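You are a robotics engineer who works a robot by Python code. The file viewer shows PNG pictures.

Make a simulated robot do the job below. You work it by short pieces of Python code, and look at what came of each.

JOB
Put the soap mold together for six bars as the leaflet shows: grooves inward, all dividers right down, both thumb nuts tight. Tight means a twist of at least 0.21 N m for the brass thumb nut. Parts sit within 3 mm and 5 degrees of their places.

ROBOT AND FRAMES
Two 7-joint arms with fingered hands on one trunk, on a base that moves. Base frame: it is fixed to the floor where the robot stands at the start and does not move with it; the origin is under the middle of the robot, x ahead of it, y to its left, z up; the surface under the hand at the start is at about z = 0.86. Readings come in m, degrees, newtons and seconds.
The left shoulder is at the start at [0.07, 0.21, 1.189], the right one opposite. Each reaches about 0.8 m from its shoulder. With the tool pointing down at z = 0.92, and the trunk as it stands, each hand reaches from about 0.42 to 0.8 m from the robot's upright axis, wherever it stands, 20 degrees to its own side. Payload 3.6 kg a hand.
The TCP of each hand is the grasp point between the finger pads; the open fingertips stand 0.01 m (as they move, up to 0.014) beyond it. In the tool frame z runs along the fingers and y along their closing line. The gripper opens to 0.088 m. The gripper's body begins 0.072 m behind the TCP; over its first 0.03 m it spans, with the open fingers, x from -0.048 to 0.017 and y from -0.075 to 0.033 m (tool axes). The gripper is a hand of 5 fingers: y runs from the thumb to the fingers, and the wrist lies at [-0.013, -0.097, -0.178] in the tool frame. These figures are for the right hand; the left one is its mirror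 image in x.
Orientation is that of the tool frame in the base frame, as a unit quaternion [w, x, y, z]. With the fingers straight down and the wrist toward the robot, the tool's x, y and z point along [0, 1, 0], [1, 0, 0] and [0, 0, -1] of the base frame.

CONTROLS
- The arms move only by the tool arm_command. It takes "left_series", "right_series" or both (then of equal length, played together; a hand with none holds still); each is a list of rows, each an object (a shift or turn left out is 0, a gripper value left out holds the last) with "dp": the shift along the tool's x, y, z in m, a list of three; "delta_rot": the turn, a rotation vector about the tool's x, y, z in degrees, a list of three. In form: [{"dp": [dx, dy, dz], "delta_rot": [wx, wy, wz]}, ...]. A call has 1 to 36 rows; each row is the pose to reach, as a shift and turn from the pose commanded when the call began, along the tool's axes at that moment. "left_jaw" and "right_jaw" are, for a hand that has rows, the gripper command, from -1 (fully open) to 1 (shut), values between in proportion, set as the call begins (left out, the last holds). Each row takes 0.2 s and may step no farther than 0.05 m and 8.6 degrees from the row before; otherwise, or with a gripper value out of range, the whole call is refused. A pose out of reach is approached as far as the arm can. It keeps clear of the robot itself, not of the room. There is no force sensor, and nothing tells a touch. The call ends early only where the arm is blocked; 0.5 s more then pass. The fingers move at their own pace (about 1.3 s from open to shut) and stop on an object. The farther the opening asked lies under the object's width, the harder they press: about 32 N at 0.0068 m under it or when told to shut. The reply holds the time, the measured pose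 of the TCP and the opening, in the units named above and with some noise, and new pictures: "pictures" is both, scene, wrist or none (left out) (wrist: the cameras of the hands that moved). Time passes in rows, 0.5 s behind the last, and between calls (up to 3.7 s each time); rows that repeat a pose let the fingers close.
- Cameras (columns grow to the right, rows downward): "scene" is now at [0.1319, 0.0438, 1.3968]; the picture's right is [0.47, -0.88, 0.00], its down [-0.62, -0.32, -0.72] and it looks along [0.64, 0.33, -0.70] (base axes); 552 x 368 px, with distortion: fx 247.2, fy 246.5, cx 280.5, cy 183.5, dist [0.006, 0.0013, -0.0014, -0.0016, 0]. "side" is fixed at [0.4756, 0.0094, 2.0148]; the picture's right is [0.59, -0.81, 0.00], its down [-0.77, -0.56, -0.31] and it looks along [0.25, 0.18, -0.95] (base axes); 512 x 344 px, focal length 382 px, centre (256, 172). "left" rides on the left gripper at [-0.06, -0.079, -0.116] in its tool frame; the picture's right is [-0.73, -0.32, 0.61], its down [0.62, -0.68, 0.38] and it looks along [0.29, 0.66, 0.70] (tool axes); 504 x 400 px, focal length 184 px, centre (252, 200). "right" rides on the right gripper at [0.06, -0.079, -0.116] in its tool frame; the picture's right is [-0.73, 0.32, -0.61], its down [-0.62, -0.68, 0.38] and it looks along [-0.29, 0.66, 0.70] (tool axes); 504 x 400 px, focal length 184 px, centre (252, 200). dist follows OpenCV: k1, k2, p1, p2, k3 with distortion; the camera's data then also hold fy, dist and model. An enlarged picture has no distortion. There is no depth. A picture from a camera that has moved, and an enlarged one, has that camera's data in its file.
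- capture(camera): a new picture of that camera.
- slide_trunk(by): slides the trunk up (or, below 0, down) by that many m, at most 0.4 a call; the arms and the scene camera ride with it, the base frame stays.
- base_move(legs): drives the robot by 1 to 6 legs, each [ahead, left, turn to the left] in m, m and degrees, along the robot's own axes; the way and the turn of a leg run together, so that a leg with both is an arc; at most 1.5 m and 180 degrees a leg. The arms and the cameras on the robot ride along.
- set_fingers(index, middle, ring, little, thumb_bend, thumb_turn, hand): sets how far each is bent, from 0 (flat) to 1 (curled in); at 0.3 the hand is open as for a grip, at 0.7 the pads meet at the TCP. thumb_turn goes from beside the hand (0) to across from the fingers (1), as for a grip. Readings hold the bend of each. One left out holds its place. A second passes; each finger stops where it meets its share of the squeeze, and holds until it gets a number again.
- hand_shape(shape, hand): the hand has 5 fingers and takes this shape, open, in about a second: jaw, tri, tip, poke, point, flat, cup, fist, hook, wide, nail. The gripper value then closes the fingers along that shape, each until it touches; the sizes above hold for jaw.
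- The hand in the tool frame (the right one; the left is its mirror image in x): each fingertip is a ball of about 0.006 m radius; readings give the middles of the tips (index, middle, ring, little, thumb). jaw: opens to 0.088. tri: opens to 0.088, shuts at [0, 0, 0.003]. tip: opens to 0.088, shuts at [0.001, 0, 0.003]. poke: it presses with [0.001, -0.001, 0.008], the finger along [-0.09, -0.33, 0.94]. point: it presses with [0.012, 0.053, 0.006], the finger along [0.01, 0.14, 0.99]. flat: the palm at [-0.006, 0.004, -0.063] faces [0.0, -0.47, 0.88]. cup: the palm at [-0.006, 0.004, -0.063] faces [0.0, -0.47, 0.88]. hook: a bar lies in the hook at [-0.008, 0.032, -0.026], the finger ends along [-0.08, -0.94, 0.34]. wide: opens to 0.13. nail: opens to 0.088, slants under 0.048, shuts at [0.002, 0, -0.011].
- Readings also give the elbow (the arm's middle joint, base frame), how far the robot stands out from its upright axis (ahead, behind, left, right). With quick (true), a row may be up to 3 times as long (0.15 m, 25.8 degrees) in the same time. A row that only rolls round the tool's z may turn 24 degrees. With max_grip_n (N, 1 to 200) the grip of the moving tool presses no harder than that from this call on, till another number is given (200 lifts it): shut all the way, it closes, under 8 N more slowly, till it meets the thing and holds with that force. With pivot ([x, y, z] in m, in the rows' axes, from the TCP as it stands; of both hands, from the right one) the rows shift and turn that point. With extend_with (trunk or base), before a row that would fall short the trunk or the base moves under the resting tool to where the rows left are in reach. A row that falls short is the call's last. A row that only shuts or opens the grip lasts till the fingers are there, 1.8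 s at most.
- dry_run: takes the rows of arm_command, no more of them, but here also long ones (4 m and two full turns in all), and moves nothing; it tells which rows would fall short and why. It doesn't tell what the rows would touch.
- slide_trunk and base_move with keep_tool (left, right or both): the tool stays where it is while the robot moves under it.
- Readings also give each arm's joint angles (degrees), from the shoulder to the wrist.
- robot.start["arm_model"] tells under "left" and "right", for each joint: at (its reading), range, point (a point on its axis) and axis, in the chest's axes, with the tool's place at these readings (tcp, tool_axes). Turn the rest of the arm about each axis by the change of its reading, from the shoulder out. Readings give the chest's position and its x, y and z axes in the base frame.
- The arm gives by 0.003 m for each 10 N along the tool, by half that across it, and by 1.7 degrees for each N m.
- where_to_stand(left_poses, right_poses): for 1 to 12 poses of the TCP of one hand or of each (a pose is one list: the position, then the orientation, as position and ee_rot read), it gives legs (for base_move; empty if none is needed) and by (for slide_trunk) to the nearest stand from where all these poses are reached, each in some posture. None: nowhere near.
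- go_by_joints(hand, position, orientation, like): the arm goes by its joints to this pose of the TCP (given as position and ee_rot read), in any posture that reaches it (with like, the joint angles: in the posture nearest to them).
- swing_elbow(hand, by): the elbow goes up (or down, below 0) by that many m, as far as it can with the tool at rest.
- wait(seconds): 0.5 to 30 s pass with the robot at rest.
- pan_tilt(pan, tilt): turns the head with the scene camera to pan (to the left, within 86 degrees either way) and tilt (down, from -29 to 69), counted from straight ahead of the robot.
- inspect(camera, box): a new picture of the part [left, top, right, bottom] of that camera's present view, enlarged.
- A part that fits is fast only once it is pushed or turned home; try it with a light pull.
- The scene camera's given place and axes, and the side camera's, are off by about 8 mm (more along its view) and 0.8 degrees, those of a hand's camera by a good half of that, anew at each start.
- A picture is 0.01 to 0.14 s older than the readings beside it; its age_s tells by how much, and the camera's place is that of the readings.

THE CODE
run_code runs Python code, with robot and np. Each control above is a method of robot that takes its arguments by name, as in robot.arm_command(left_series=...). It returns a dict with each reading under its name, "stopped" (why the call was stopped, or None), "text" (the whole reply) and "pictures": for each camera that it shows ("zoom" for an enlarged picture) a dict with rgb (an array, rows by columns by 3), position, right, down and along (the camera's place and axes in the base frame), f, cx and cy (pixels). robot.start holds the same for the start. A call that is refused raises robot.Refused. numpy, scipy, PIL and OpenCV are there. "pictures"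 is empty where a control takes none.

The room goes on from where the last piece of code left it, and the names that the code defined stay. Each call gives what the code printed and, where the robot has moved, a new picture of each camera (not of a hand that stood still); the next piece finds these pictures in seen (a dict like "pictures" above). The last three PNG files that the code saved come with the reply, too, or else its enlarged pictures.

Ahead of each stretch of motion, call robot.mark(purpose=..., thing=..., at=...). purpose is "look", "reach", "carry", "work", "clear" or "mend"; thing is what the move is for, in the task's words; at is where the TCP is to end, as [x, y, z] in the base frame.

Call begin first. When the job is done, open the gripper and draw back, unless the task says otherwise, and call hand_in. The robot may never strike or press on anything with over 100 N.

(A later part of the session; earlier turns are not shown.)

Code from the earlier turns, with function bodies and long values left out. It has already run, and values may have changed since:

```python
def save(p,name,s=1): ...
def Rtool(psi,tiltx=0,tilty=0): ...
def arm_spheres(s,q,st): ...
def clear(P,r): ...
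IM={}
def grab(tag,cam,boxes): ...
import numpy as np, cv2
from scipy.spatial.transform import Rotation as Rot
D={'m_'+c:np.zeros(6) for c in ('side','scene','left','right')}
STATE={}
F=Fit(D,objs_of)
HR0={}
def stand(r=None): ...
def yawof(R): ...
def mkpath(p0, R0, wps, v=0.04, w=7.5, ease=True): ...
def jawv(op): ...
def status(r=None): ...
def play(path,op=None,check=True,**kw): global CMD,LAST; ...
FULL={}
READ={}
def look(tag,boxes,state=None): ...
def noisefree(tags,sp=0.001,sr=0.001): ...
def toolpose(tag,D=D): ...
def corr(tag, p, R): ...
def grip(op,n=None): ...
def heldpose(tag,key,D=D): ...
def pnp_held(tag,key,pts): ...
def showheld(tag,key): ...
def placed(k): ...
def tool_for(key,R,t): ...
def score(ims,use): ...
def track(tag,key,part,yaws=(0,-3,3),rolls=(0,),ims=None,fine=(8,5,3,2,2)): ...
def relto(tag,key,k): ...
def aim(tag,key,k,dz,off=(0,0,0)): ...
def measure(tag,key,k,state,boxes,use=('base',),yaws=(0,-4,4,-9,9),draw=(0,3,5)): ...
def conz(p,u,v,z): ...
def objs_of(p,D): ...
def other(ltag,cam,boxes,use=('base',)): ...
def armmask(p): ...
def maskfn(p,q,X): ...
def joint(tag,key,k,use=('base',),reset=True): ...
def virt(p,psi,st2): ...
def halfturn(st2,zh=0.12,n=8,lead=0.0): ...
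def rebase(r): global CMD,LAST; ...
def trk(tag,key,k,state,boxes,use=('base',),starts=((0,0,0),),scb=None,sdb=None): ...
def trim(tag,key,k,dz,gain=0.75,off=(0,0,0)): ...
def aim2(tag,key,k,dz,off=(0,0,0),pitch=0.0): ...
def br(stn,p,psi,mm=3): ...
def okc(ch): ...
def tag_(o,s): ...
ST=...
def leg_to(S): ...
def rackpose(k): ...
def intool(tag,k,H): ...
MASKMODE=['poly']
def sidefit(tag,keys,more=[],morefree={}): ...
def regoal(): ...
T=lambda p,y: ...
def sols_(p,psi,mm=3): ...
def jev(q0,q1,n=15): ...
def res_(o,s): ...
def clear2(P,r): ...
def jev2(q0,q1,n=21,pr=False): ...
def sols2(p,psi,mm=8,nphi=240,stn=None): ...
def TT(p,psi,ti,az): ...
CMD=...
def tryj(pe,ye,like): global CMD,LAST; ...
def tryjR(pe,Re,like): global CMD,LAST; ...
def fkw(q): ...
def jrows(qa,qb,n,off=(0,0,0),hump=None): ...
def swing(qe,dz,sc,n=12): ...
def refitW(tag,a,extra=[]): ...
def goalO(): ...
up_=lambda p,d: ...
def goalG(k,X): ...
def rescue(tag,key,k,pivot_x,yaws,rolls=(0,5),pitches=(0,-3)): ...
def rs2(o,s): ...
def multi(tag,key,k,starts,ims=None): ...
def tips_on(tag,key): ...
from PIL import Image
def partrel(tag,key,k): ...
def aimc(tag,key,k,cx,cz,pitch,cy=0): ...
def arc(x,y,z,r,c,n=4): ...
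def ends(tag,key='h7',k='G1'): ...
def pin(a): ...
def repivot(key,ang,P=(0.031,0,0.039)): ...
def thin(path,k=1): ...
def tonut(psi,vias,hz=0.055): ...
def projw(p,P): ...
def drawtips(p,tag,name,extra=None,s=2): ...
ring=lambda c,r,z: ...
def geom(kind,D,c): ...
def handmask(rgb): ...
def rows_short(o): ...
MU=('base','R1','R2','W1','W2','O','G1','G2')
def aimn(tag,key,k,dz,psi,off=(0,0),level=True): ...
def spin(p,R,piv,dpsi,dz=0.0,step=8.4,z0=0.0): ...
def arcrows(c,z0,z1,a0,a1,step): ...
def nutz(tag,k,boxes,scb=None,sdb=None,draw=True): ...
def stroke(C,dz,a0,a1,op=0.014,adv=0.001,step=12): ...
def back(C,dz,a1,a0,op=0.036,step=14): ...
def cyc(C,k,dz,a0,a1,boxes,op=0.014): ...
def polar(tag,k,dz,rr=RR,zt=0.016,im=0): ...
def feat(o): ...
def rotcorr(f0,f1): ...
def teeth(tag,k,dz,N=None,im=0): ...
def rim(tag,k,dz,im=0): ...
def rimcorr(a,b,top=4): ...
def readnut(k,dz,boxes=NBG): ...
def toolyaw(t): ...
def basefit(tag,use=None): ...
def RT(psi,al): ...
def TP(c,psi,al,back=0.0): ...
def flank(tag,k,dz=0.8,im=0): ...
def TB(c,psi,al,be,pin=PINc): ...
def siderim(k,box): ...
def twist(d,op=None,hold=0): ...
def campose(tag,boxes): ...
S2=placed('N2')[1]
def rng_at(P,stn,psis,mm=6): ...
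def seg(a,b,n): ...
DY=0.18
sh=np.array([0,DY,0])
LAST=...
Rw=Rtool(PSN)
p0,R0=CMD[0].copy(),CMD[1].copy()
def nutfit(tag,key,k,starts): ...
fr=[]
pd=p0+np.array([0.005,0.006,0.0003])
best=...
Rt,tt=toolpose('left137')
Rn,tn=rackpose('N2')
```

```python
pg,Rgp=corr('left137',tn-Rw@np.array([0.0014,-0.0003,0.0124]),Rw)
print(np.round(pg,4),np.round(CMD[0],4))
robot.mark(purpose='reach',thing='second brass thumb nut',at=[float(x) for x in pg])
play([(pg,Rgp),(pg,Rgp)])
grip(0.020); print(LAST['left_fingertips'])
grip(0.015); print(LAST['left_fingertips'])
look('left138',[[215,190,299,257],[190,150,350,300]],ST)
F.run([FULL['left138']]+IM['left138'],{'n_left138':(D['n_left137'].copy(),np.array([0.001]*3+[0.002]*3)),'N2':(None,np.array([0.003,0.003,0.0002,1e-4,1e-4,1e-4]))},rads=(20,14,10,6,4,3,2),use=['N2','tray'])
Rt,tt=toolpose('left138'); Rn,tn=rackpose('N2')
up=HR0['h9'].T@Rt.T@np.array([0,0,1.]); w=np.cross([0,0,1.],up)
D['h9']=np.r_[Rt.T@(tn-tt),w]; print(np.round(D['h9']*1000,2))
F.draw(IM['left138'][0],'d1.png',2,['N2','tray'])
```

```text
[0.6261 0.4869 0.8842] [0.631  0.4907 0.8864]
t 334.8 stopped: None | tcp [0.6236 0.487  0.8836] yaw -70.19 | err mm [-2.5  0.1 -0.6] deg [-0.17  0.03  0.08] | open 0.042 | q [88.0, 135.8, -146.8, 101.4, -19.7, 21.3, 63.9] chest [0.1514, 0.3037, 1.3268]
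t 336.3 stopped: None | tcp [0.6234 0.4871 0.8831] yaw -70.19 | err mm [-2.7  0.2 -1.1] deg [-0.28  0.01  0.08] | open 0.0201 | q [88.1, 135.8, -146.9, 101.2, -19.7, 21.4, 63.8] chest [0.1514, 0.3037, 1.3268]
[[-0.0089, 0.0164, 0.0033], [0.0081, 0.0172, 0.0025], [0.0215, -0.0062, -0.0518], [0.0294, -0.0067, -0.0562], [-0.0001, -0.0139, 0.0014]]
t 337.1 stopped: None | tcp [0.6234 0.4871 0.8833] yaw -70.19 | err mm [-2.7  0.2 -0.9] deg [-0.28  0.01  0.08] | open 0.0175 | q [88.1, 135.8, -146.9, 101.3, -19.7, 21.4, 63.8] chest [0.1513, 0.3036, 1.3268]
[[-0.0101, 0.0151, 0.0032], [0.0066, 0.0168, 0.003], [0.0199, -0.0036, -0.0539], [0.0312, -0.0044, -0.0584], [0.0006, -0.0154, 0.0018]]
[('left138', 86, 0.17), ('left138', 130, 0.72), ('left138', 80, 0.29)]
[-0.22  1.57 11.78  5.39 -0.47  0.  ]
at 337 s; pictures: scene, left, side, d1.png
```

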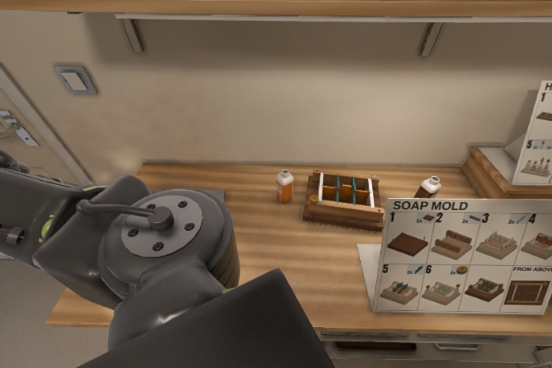

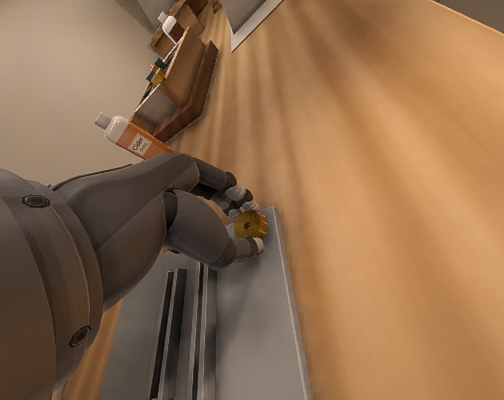

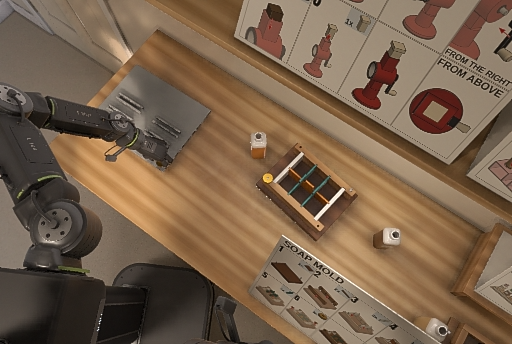

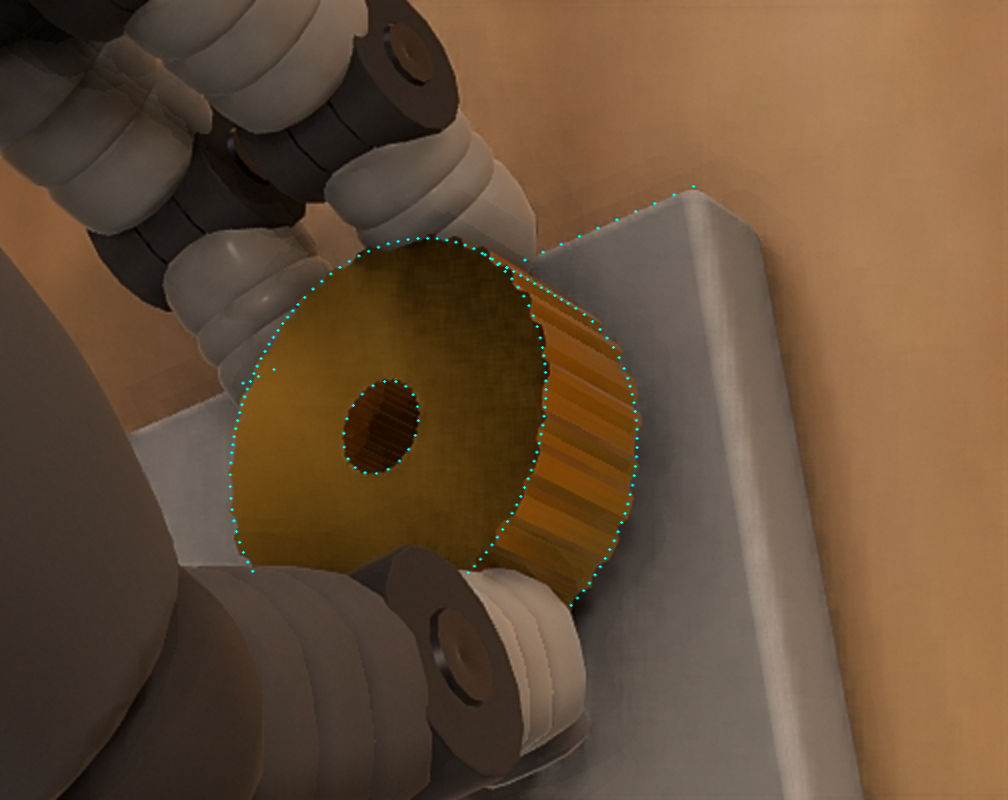

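```python
p0,R0=CMD[0].copy(),CMD[1].copy()
PS0=25
pa=mkpath(p0,R0,[(p0+[0,0,0.035],R0),T([0.67,0.42,0.99],-52),T([0.72,0.34,1.04],-32)],v=0.04,w=8)
pb=mkpath(*pa[-1],[T(np.array([0.80,0.05,1.03])+sh,0),T(S2+sh+[0,0,0.04],PS0)],v=0.045,w=8)
fol=[T(S2+sh+[0,0,0.015],x) for x in (PS0,-10,-50,-100,-50,0,45,0,-50,-100)]
o=okc(pa+pb+fol); print(o)
lg=leg_to((0.150,0.3035-DY,-60.1)); print(lg)
if o[0]:
    ST['N2']='h9'
    robot.mark(purpose='carry',thing='second brass thumb nut',at=[float(x) for x in S2+[0,0,0.018]])
    if play(pa):
        print(LAST['left_fingertips'])
        rebase(robot.base_move(legs=[lg])); st=stand(); print(st,LAST['stopped'],LAST['left_fingertips'])
```

```text
(True, 'every row is in reach')
[0.15566084129157068, -0.0904899303149275, -0.0002580507762104389]
t 339.4 stopped: None | tcp [0.7191 0.3422 1.0395] yaw -31.43 | err mm [-0.9  2.2 -0.5] deg [0.1  0.06 0.57] | open 0.0183 | q [41.7, 125.5, -91.0, 131.4, 17.2, -23.9, 95.0] chest [0.1531, 0.3028, 1.3252]
[[-0.007, 0.0156, 0.0044], [0.0078, 0.0149, 0.003], [0.021, -0.0033, -0.0553], [0.031, -0.0046, -0.0589], [-0.0013, -0.0157, 0.0026]]
t 341.8 stopped: None | tcp [0.717  0.1629 1.0399] yaw -31.33 | err mm [0.3 1.8 1.3] deg [ 0.06 -0.1   0.42] | open 0.0187 | q [41.6, 125.5, -91.0, 131.4, 16.9, -23.8, 95.2] chest [0.15, 0.1215, 1.3238]
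stand [  0.15    0.122 -59.856   1.324]
(0.15, 0.1215, -59.85573754398929, 1.3238) None [[-0.0077, 0.0169, 0.0037], [0.006, 0.0161, 0.0032], [0.021, -0.0033, -0.0553], [0.031, -0.0046, -0.0589], [-0.0013, -0.0157, 0.0026]]
at 342 s; pictures: scene, right, left, side
```

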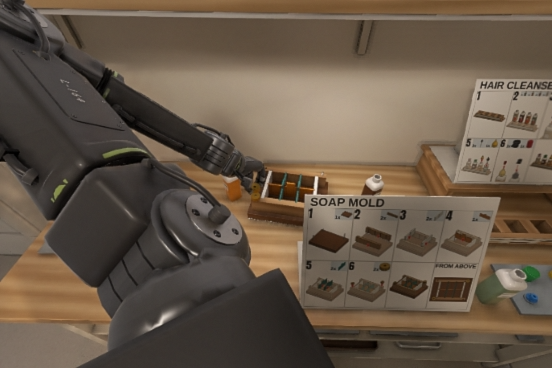

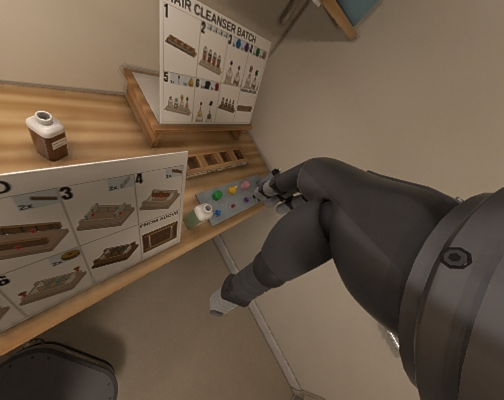

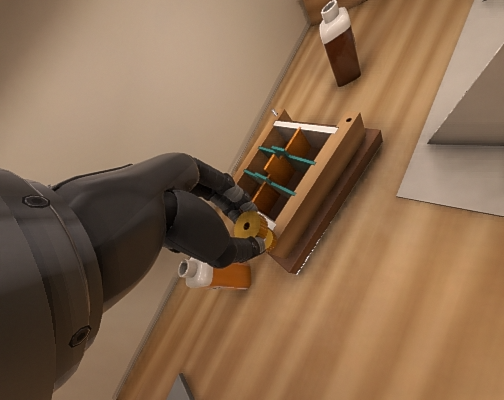

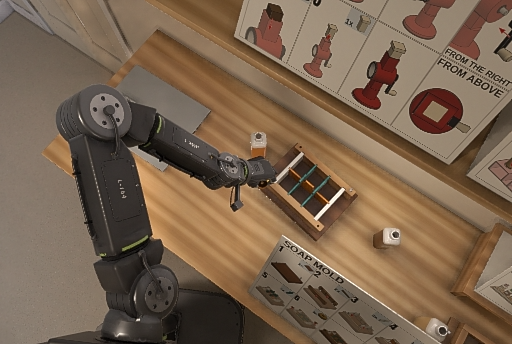

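```python
for psi in (45,25,0,-30,-60,-100):
    Q=sols2(S2+[0,0,0.015],psi,mm=3,nphi=72,stn=st)
    Q=[q for q in Q if q[5]<0 and q[2]<0 and q[0]>0 and q[4]>-20 and q[1]>25]
    cl=[clear(*arm_spheres('left',q,st)[:2]) for q in Q]
    print(psi,len(Q),min(cl) if cl else None,np.round(Q[int(np.argmin([c_[0] for c_ in cl]))]) if cl else '')
hov=S2+np.array([0,0,0.038])-Rtool(PS0)@np.array([0.0,0.0012,0])
pb=mkpath(CMD[0],CMD[1],[T(np.array([0.80,0.05,1.03]),0),T(hov+[-0.003,0.003,0.012],PS0-2),T(hov,PS0)],v=0.04,w=8)
fol=[T(S2+[0,0,0.015],x) for x in (PS0,-10,-50,-100,-50,0,45,0,-50,-100)]
o=okc(pb+fol); print(o)
if o[0]:
    robot.mark(purpose='carry',thing='second brass thumb nut',at=[float(x) for x in hov])
    play(pb+[pb[-1]]); print(LAST['left_fingertips']); print(clear(*arm_spheres('left',np.array(LAST['left_joint angles']),stand())[:2]))
```

```text
45 5 (np.float64(0.06389858080095384), 'bottle2') [  79.   54. -112.   60.   65.  -77.  123.]
25 8 (np.float64(0.06587923047294597), 'bottle2') [ 58.  62. -78.  71.  43. -76. 106.]
0 17 (np.float64(0.024090179372028696), 'leaf') [ 16.  43.  -2.  79.  12. -75.  56.]
-30 15 (np.float64(0.06562406760692772), 'leaf') [ 10.  51.  -0.  79.  35. -59.  26.]
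-60 15 (np.float64(0.09275885580505236), 'leaf') [ 13.  54.  -2.  69.  65. -54. -20.]
-100 17 (np.float64(0.0671091528466865), 'leaf') [ 38.  49.  -5.  36.  77. -77. -81.]
(True, 'every row is in reach')
t 344.4 stopped: None | tcp [ 0.876  -0.0391  0.9786] yaw 25.58 | err mm [-0.9  3.  -0.8] deg [-0.16 -0.04  0.58] | open 0.0182 | q [53.3, 64.7, -68.6, 76.7, 40.6, -81.3, 104.2] chest [0.1499, 0.1202, 1.3262]
[[-0.0066, 0.0162, 0.0042], [0.0073, 0.0164, 0.003], [0.021, -0.0033, -0.0553], [0.031, -0.0046, -0.0589], [-0.0013, -0.0157, 0.0026]]
(np.float64(0.0765813903872713), 'leaf')
at 344 s; pictures: scene, left, side
```

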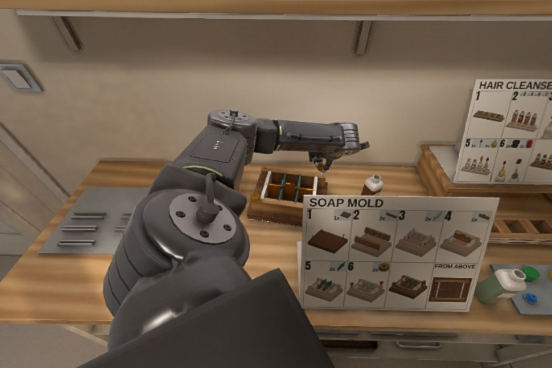

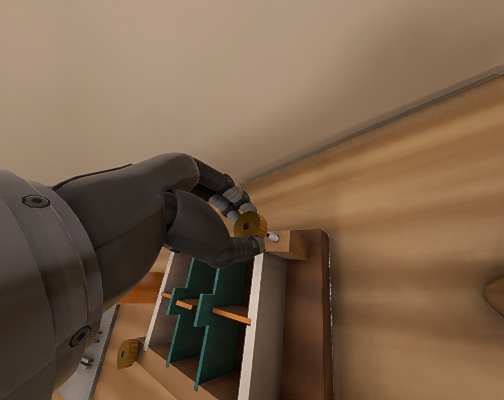

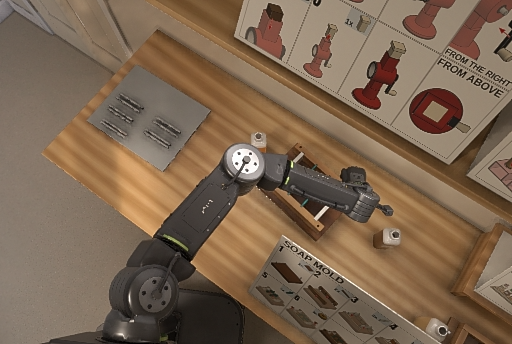

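```python
MASKMODE[0]='nut'
NB3=[[215,190,299,257],[230,210,350,300],[140,250,340,400]]
SCN2=[[255,150,347,211]]
D['in_N1'][2]=0.0495+0.0007
a,e,b,z=trk('left140','h9','N2',ST,NB3,use=MU,starts=((0,0,0),),scb=SCN2,sdb=None)
F.draw(IM['left140'][0],'d1.png',2,list(MU)+['HN2'])
zs=robot.inspect(camera='scene',box=[300,153,346,184])['pictures']['zoom']; save(zs,'d2.png',2)
F.draw(IM['scene_left140'][0],'d3.png',2,list(MU)+['HN2'])
```

```text
h9 in tool mm [ 0.46  1.19 11.57] deg [ 0.89 -1.01  0.01] | world [ 0.8764 -0.0383  0.9667] yaw 115.52 up [ 0.0216 -0.008   0.9997]
[('scene_left140', 1001, 0.25)]
[('left140', 272, 0.55), ('left140', 492, 0.43), ('left140', 1042, 0.36), ('scene_left140', 1057, 0.25)]
view [ 0.3944 -1.6576  0.7835] [ 0.0436 -0.1657  0.0405] sd [0.1512 0.1557 0.1795]
part vs place mm [ 3.92 -0.15 24.86] deg [ 0.94 -1.06 33.1 ] | ends [array([ 3.92, -0.15, 24.86]), array([ 3.92, -0.15, 24.86])]
at 344 s; pictures: d1.png, d2.png, d3.png
```

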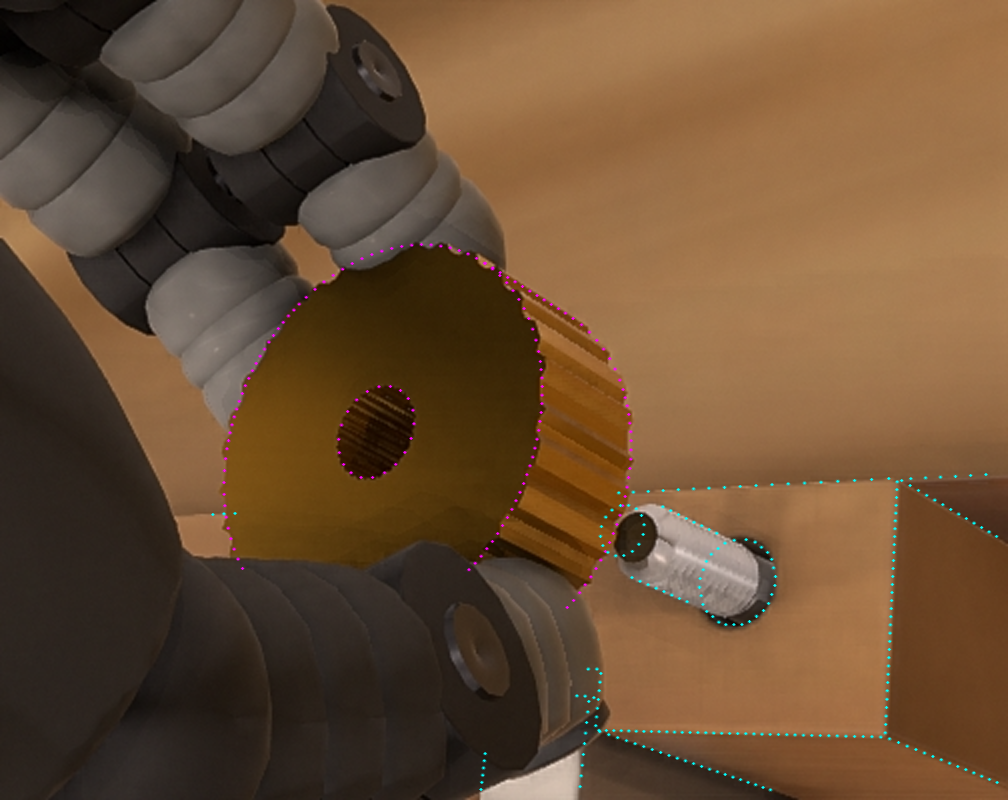

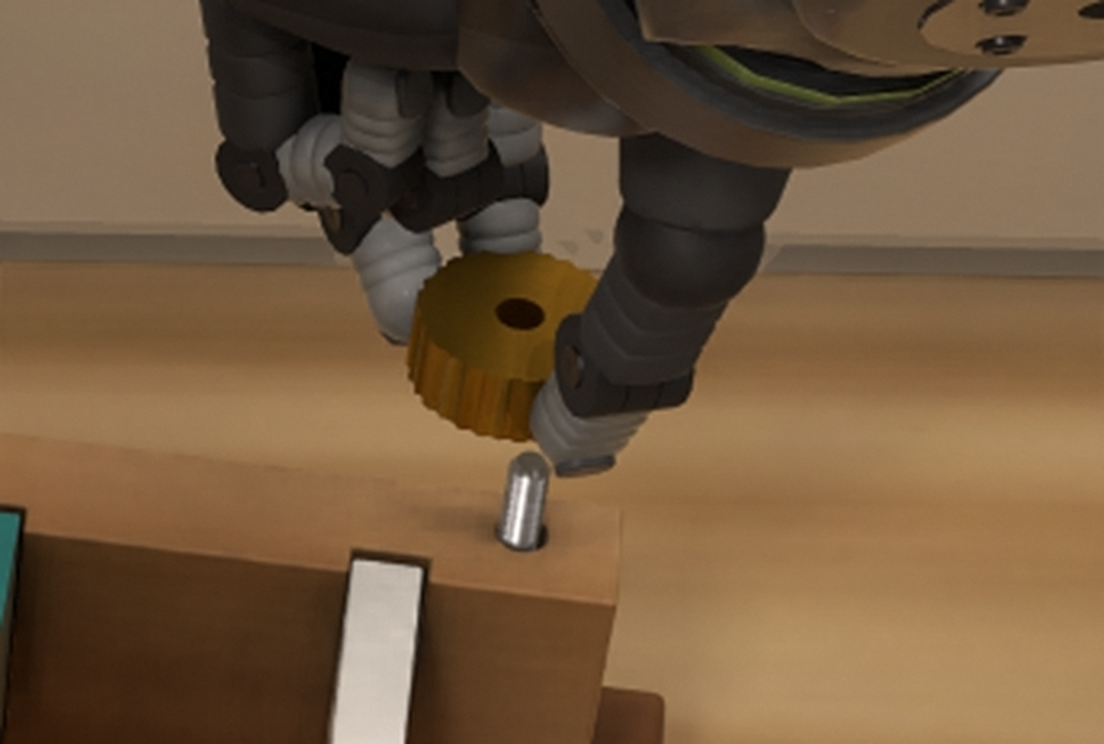

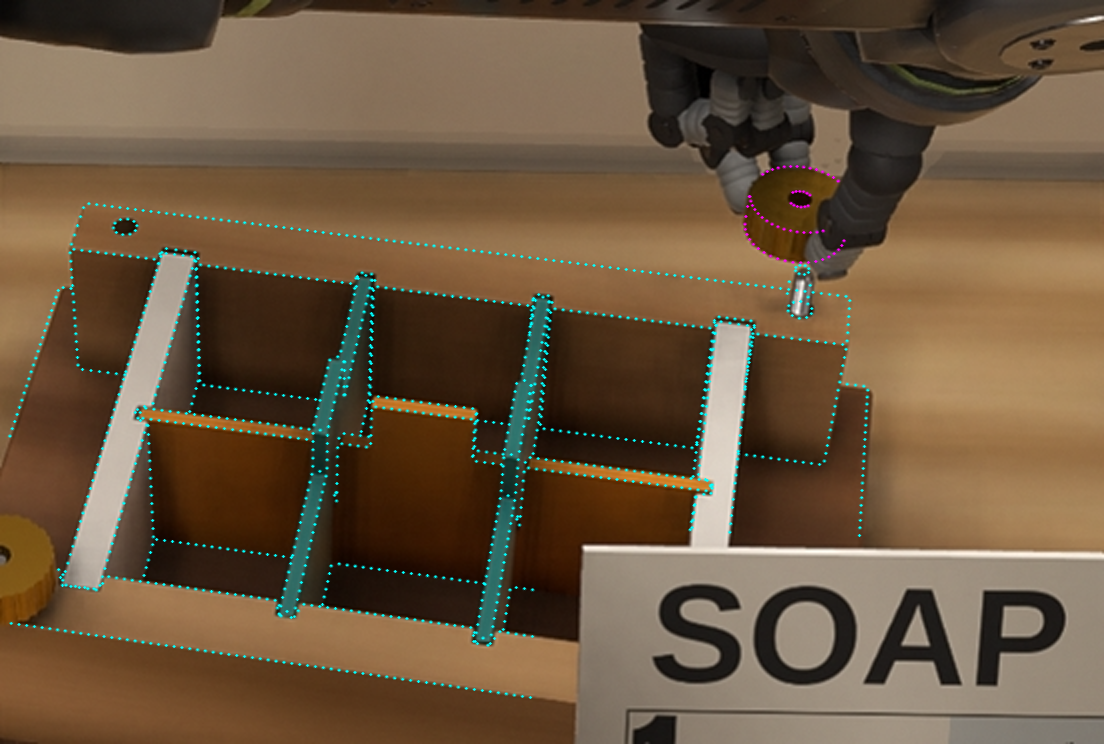

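```python
A_=aimn('left140','h9','N2',0.0205,PS0); B_=aimn('left140','h9','N2',0.0168,PS0)
print(np.round(CMD[0],4),np.round(B_[0],4),np.round(B_[1][:,2],3),okc([A_,B_]))
robot.mark(purpose='carry',thing='second brass thumb nut',at=[float(x) for x in B_[0]])
play([A_,B_,B_])
a,e,b,z=trk('left141','h9','N2',ST,NB3,use=MU,starts=((0,0,0),),scb=SCN2,sdb=None)
F.draw(IM['left141'][0],'d1.png',2,list(MU)+['HN2'])
```

```text
[ 0.8769 -0.0421  0.9794] [ 0.876  -0.0458  0.9714] [ 0.019 -0.016 -1.   ] (True, 'every row is in reach')
t 345.7 stopped: None | tcp [ 0.8765 -0.0421  0.9706] yaw 25.07 | err mm [ 0.5  3.7 -0.8] deg [ 0.05 -0.01  0.59] | open 0.0185 | q [52.3, 64.1, -68.8, 76.4, 39.1, -79.6, 105.8] chest [0.1499, 0.1202, 1.3262]
h9 in tool mm [ 0.53  1.1  11.76] deg [ 0.93 -1.31  0.02] | world [ 0.8783 -0.0421  0.9583] yaw 115.11 up [0.0046 0.0015 1.    ]
[('scene_left141', 992, 0.24)]
[('left141', 244, 0.61), ('left141', 441, 0.46), ('left141', 977, 0.38), ('scene_left141', 1054, 0.24)]
view [ 0.5565 -0.8434  0.5366] [ 0.0803 -0.1996 -0.0189] sd [0.1544 0.1659 0.1793]
part vs place mm [ 0.04 -1.73 16.51] deg [ 0.13 -0.2  32.39] | ends [array([ 0.04, -1.73, 16.51]), array([ 0.04, -1.73, 16.51])]
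at 346 s; pictures: scene, left, side, d1.png
```

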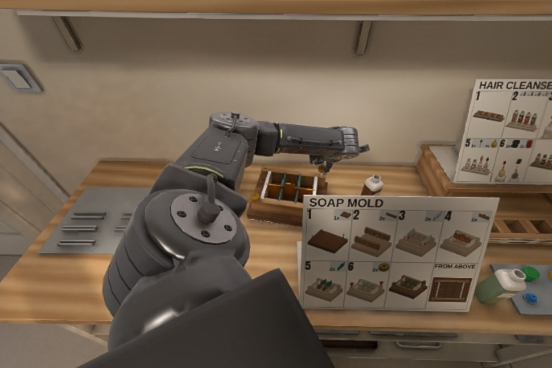

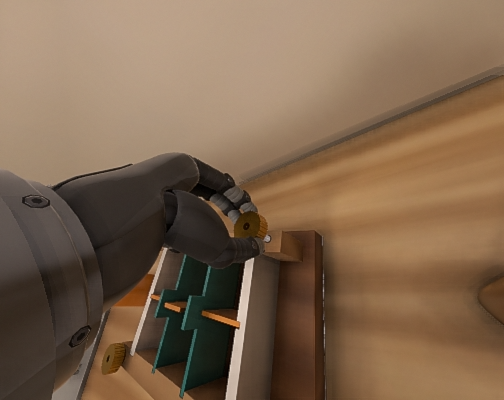

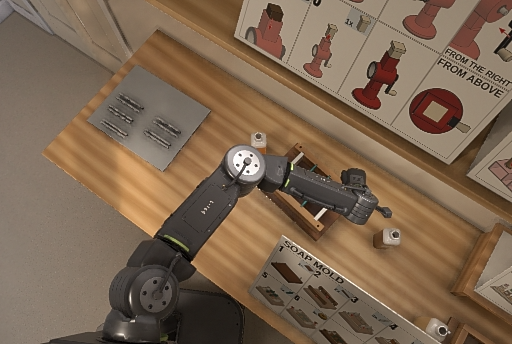

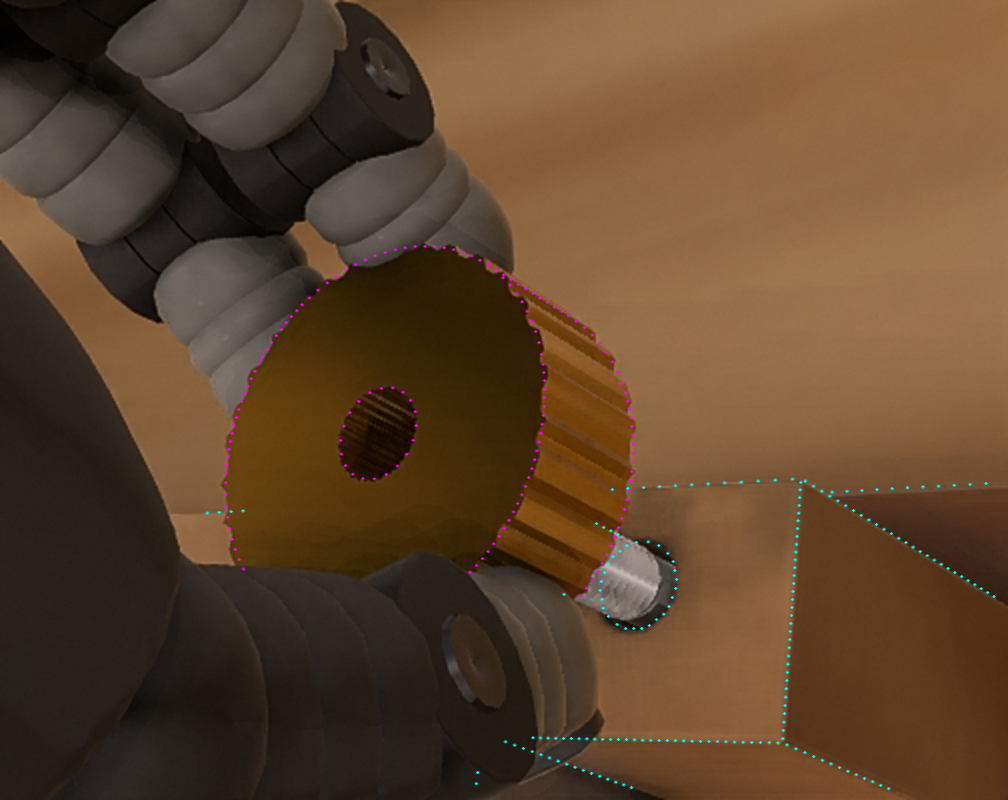

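```python
A_=aimn('left141','h9','N2',0.0158,PS0); B_=aimn('left141','h9','N2',0.0130,PS0); C_=aimn('left141','h9','N2',0.0095,PS0); E_=aimn('left141','h9','N2',0.0070,PS0)
play([A_,B_,C_,E_,E_])
print(LAST['left_fingertips'])
a,e,b,z=trk('left142','h9','N2',ST,NB3,use=MU,starts=((0,0,0),),scb=SCN2,sdb=None)
F.draw(IM['left142'][0],'d1.png',2,list(MU)+['HN2'])
```

```text
t 346.9 stopped: None | tcp [ 0.8753 -0.0429  0.9634] yaw 25.07 | err mm [1.1 2.7 1.5] deg [0.22 0.14 0.73] | open 0.0183 | q [51.7, 63.3, -68.9, 75.4, 38.7, -78.8, 106.1] chest [0.1494, 0.1202, 1.3262]
[[-0.0073, 0.0164, 0.0026], [0.0069, 0.0163, 0.0034], [0.021, -0.0033, -0.0553], [0.031, -0.0046, -0.0589], [0.0, -0.0152, 0.002]]
h9 in tool mm [ 0.46  0.24 11.15] deg [ 1.62 -1.24 -0.46] | world [ 0.8762 -0.0435  0.9521] yaw 114.62 up [0.0139 0.0072 0.9999]
[('scene_left142', 976, 0.25)]
[('left142', 240, 0.65), ('left142', 427, 0.48), ('left142', 919, 0.4), ('scene_left142', 1035, 0.25)]
view [ 1.1414 -0.7788  1.2703] [ 0.0833 -0.1995 -0.003 ] sd [0.1523 0.177  0.1732]
part vs place mm [-1.22 -0.36  9.04] deg [ 0.25  0.02 31.9 ] | ends [array([-1.22, -0.36,  9.04]), array([-1.22, -0.36,  9.04])]
at 347 s; pictures: scene, left, side, d1.png
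```

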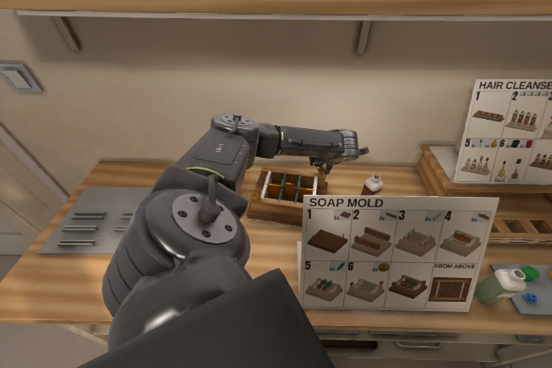

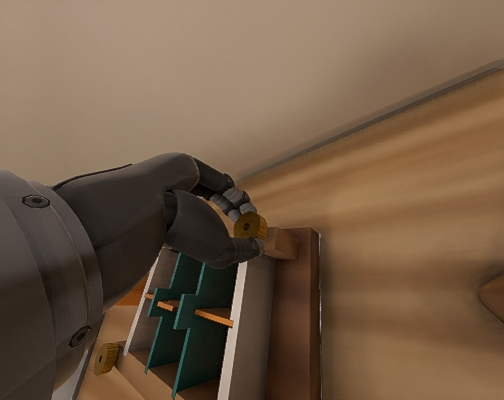

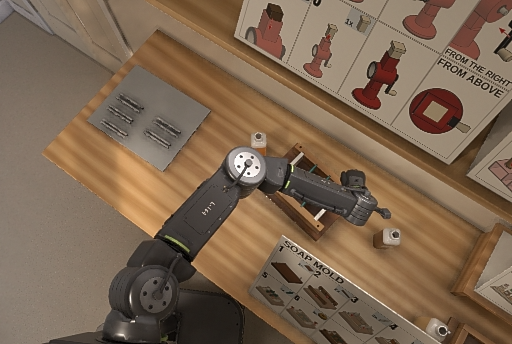

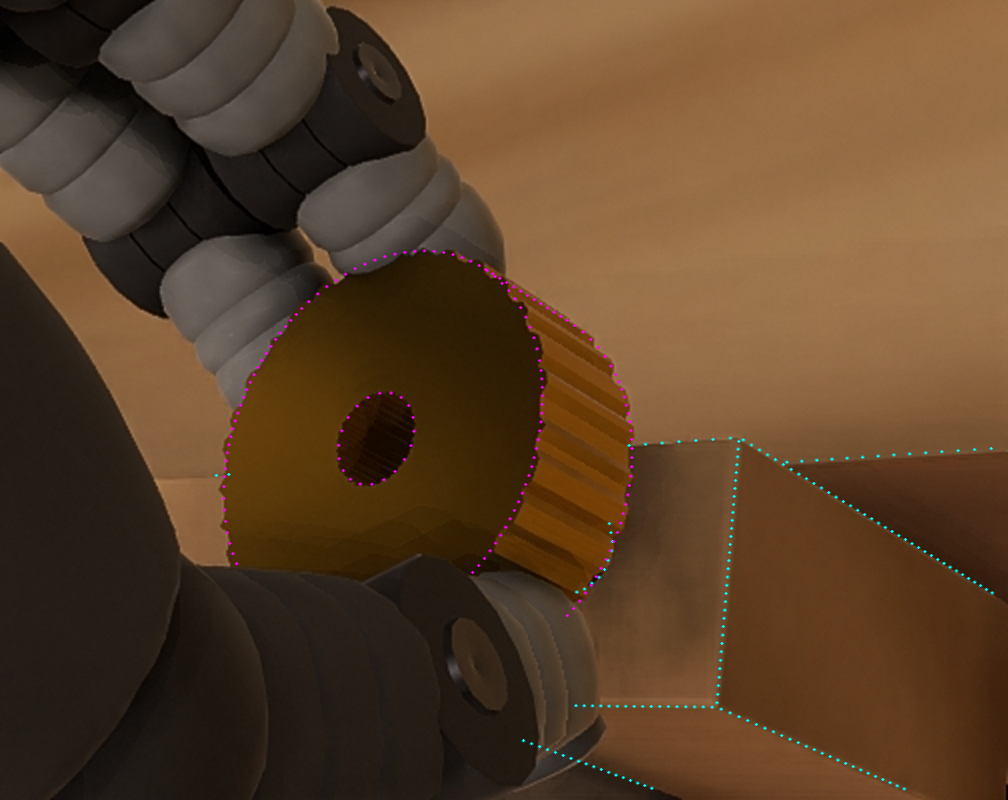

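```python
pk=CMD[0]+np.array([-0.0002,0.0014,0]); Rk=CMD[1].copy()
play([(pk+[0,0,0.0005],Rk),(pk-[0,0,0.0015],Rk),(pk-[0,0,0.0035],Rk),(pk-[0,0,0.0035],Rk)])
print(LAST['left_fingertips'])
a,e,b,z=trk('left143','h9','N2',ST,NB3,use=MU,starts=((0,0,0),),scb=SCN2,sdb=None)
F.draw(IM['left143'][0],'d1.png',2,list(MU)+['HN2'])
```

```text
t 347.8 stopped: None | tcp [ 0.8753 -0.0425  0.9595] yaw 25.07 | err mm [1.3 1.7 1.1] deg [0.22 0.14 0.73] | open 0.0182 | q [53.7, 63.6, -72.5, 75.2, 39.8, -77.7, 107.2] chest [0.1508, 0.1196, 1.3246]
[[-0.0073, 0.0164, 0.0026], [0.0074, 0.0146, 0.0022], [0.021, -0.0033, -0.0553], [0.031, -0.0046, -0.0589], [-0.0005, -0.0175, 0.0035]]
h9 in tool mm [ 0.14 -0.35 11.27] deg [ 1.01 -1.14 -0.5 ] | world [ 0.8747 -0.0442  0.9466] yaw 114.57 up [0.0016 0.0059 1.    ]
[('scene_left143', 969, 0.25)]
[('left143', 241, 0.79), ('left143', 405, 0.46), ('left143', 903, 0.4), ('scene_left143', 1030, 0.24)]
view [-0.0299 -1.8248  1.1966] [ 0.0331 -0.2691  0.0936] sd [0.1551 0.1899 0.1749]
part vs place mm [-1.04  0.24  4.7 ] deg [-0.67  0.08 32.13] | ends [array([-1.04,  0.24,  4.7 ]), array([-1.04,  0.24,  4.7 ])]
at 348 s; pictures: scene, left, side, d1.png
```

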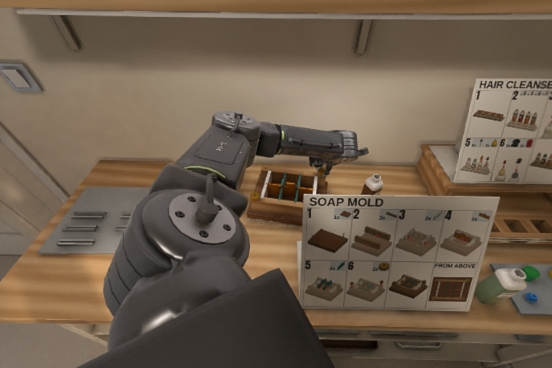

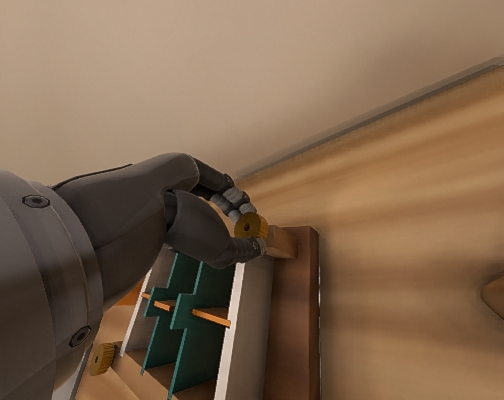

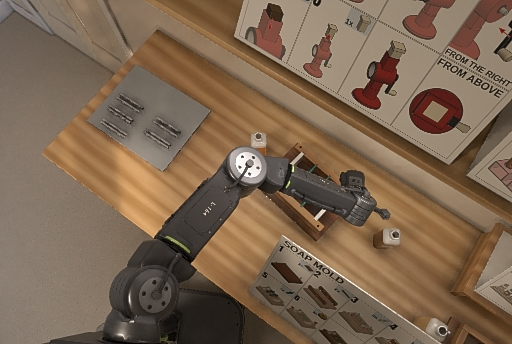

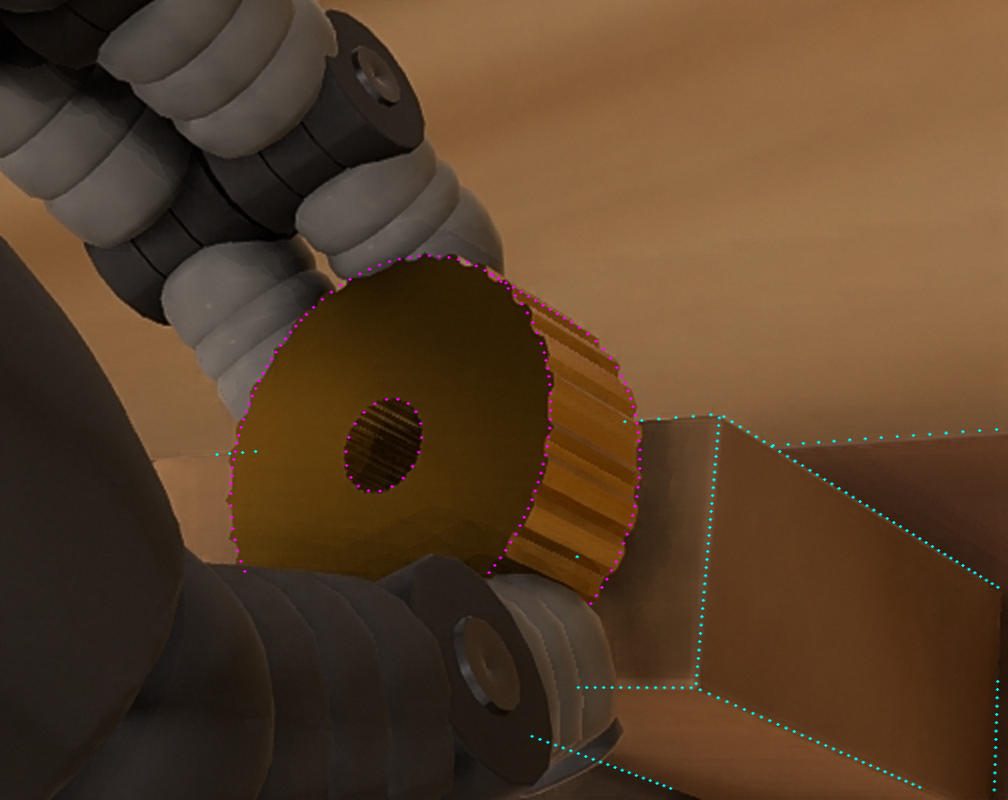

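```python
pk=CMD[0].copy()
robot.mark(purpose='work',thing='second brass thumb nut',at=[float(x) for x in pk])
play([(pk-[0,0,0.003],Rk),(pk-[0,0,0.006],Rk),(pk-[0,0,0.006],Rk)])
print(LAST['left_fingertips'],LAST['chest axes'])
a,e,b,z=trk('left144','h9','N2',ST,NB3,use=MU,starts=((0,0,0),),scb=SCN2,sdb=None)
F.draw(IM['left144'][0],'d1.png',2,list(MU)+['HN2'])
print(READ['left143']['chest axes'])
for t0,t1 in (('left143','left144'),('left104','left105')):
    (Ra,ta),(Rb,tb)=toolpose(t0),toolpose(t1); print(t0,np.round((tb-ta)*1000,2),np.round(Rot.from_matrix(Rb@Ra.T).as_rotvec(degrees=True),3))
```

```text
t 348.5 stopped: None | tcp [ 0.8752 -0.0437  0.958 ] yaw 25.02 | err mm [1.2 0.5 5.6] deg [ 0.04 -0.15  0.67] | open 0.0188 | q [53.4, 63.3, -72.4, 74.5, 39.6, -77.1, 107.2] chest [0.1481, 0.1199, 1.3243]
[[-0.0073, 0.0164, 0.0026], [0.0065, 0.0144, 0.0025], [0.021, -0.0033, -0.0553], [0.031, -0.0046, -0.0589], [-0.0005, -0.0175, 0.0035]] [[0.502, -0.8649, -0.0016], [0.8649, 0.502, 0.0001], [0.0007, -0.0014, 1.0]]
h9 in tool mm [ 0.29  0.19 10.19] deg [ 0.1  -0.67 -0.46] | world [ 0.8755 -0.0444  0.9468] yaw 114.69 up [-0.0177  0.0079  0.9998]
[('scene_left144', 966, 0.26)]
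[('left144', 242, 0.65), ('left144', 395, 0.4), ('left144', 873, 0.36), ('scene_left144', 1027, 0.25)]
view [-0.1302 -1.1343  1.8583] [ 0.0679 -0.2278  0.137 ] sd [0.1573 0.1934 0.1748]
part vs place mm [-1.02  0.02  4.6 ] deg [-1.3   0.29 32.1 ] | ends [array([-1.02,  0.02,  4.6 ]), array([-1.02,  0.02,  4.6 ])]
[[0.5021, -0.8648, -0.0024], [0.8648, 0.5021, -0.0011], [0.0021, -0.0015, 1.0]]
left143 [ 0.16 -0.03 -1.63] [-0.079 -0.081  0.014]
left104 [-0.02  0.05 -0.72] [-0.082 -0.048  0.007]
at 349 s; pictures: scene, side, d1.png
```

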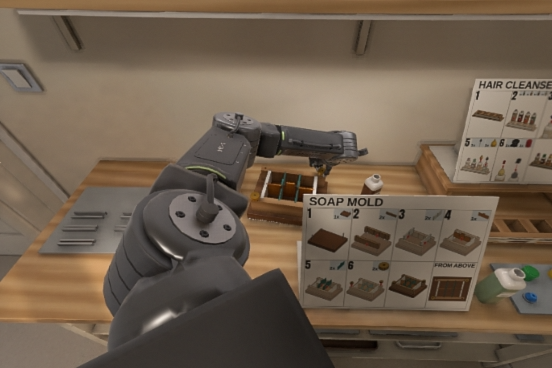

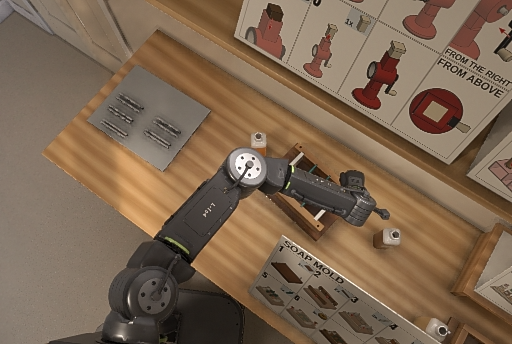

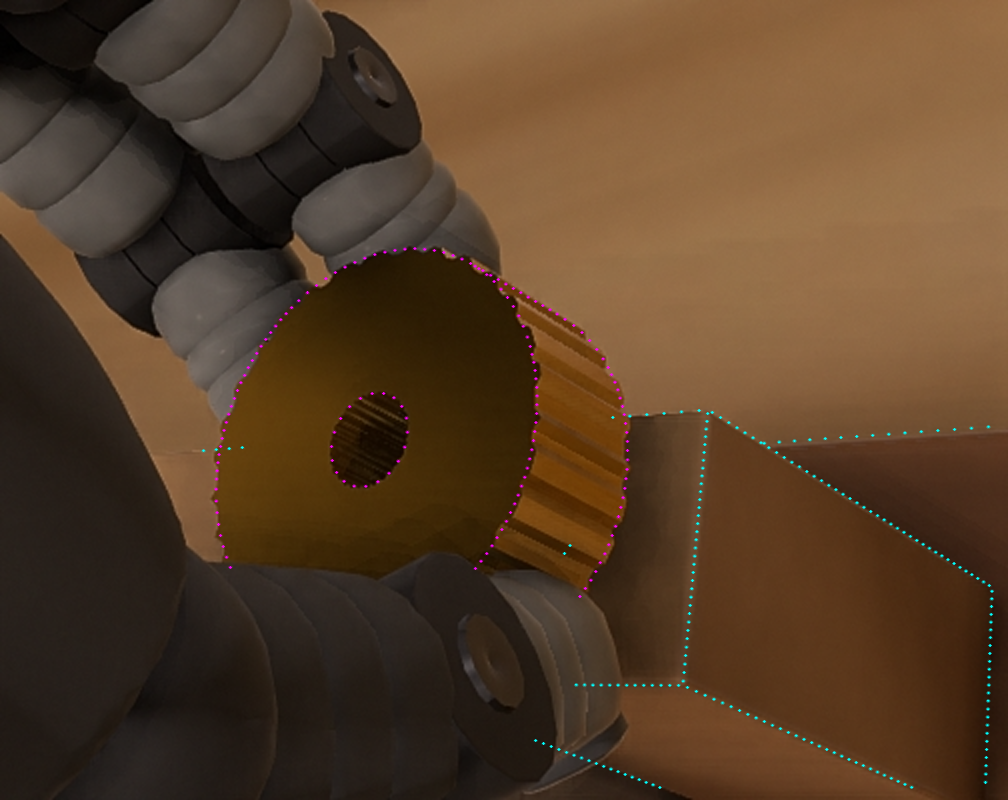

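```python
piv=CMD[0]+CMD[1]@np.array([-0.001,-0.0005,0.011])
for end in (-115,-110,-105):
    pa=spin(CMD[0],CMD[1],piv,end-yawof(CMD[1]),dz=-0.0003,z0=0.0045); print(end,okc(pa)[1][:120])
pa=spin(CMD[0],CMD[1],piv,-102-yawof(CMD[1]),dz=-0.0003,z0=0.0045)
play(pa); print(LAST['left_fingertips'])
NB4=[[215,190,299,257],[230,120,380,240],[250,200,400,330]]
a,e,b,z=trk('left145','h9','N2',ST,NB4,use=MU,starts=((0,0,0),),scb=SCN2,sdb=None)
F.draw(IM['left145'][0],'d1.png',2,list(MU)+['HN2'])
print(clear(*arm_spheres('left',np.array(LAST['left_joint angles']),stand())[:2]))
```

```text
-115 row 17 (row 17: the arm is stretched; short by 0.001 m and 7.0 degrees; the last pose is in reach with the trunk moved b
-110 every row is in reach
-105 every row is in reach
t 352.3 stopped: None | tcp [ 0.8776 -0.0422  0.9575] yaw -101.47 | err mm [2.2 3.9 0.9] deg [-0.04  0.07  0.53] | open 0.0189 | q [53.1, 58.1, -61.2, 30.3, 123.6, -67.1, -87.3] chest [0.1498, 0.1212, 1.3255]
[[-0.0079, 0.0158, 0.0026], [0.0072, 0.0143, 0.0034], [0.021, -0.0033, -0.0553], [0.031, -0.0046, -0.0589], [-0.002, -0.0165, 0.002]]
h9 in tool mm [-0.95  0.38 10.2 ] deg [ 0.3  -0.75 -0.41] | world [ 0.8773 -0.0426  0.9478] yaw -11.86 up [0.0167 0.0053 0.9998]
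[('scene_left145', 939, 0.24)]
[('left145', 187, 0.46), ('left145', 208, 0.17), ('left145', 439, 0.2), ('scene_left145', 989, 0.25)]
view [ 0.3047 -1.6471  2.1407] [ 0.0514 -0.0997  0.0025] sd [0.1933 0.1933 0.1155]
part vs place mm [-3.38  1.32  5.84] deg [  0.52   0.74 -94.46] | ends [array([-3.38,  1.32,  5.84]), array([-3.38,  1.32,  5.84])]
(np.float64(0.06149539703234057), 'wall')
at 352 s; pictures: scene, left, side, d1.png
```

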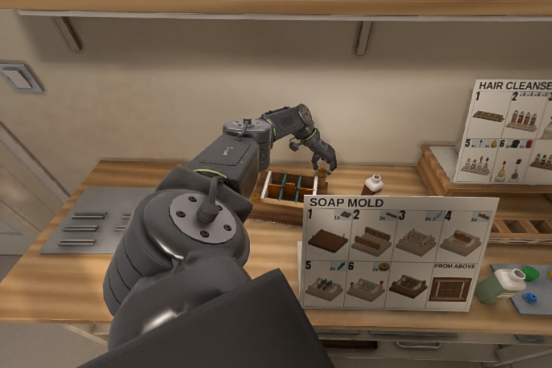

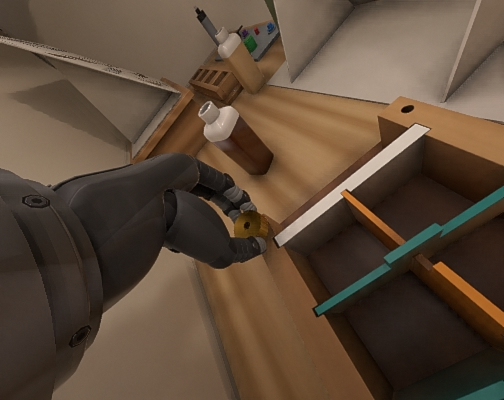

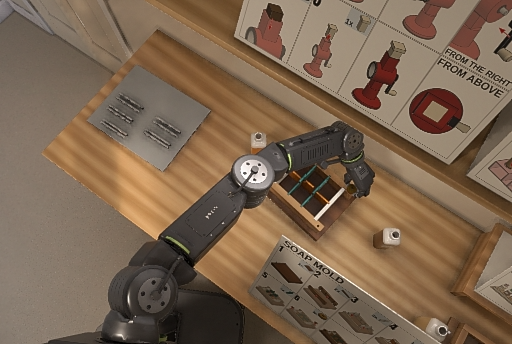

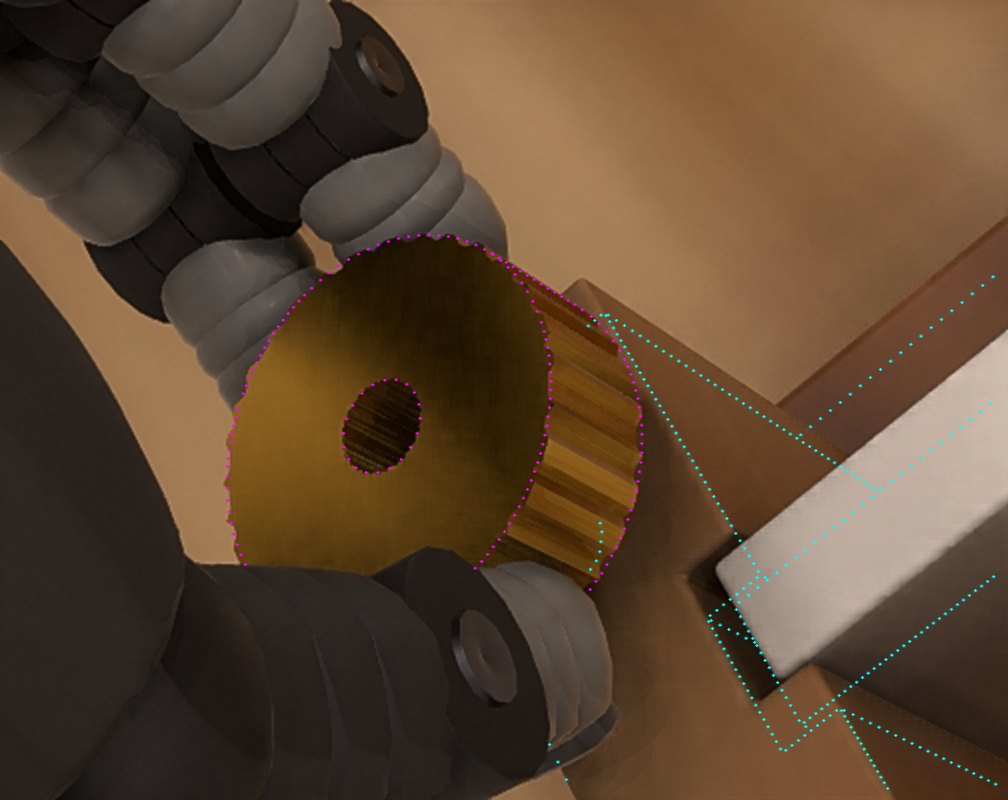

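```python
b_prev=D['base'].copy()
IM['side146']=[]; STATE['side146']=dict(ST); STATE['side146']['N2']='gone'; D['n_side146']=np.zeros(6)
grab('side146','side',[[275,185,360,242],[290,190,350,245],[305,170,365,215]])
F.run(IM['side146'],{'base':(None,np.array([0.01,0.01,1e-5,0.1,1e-5,1e-5]))},rads=(30,20,14,10,6,4,3,2),use=list(MU))
print(np.round((D['base'][:2]-b_prev[:2])*1000,1),np.round(np.degrees(D['base'][3]-b_prev[3]),2),placed('N2')[1])
F.draw(IM['side146'][0],'d2.png',2,list(MU))
```

```text
[('side146', 873, 0.23), ('side146', 746, 0.25), ('side146', 822, 0.25)]
[-0.1 -0. ] -0.0 [ 0.8779 -0.0417  0.9414]
at 352 s; pictures: d2.png
```

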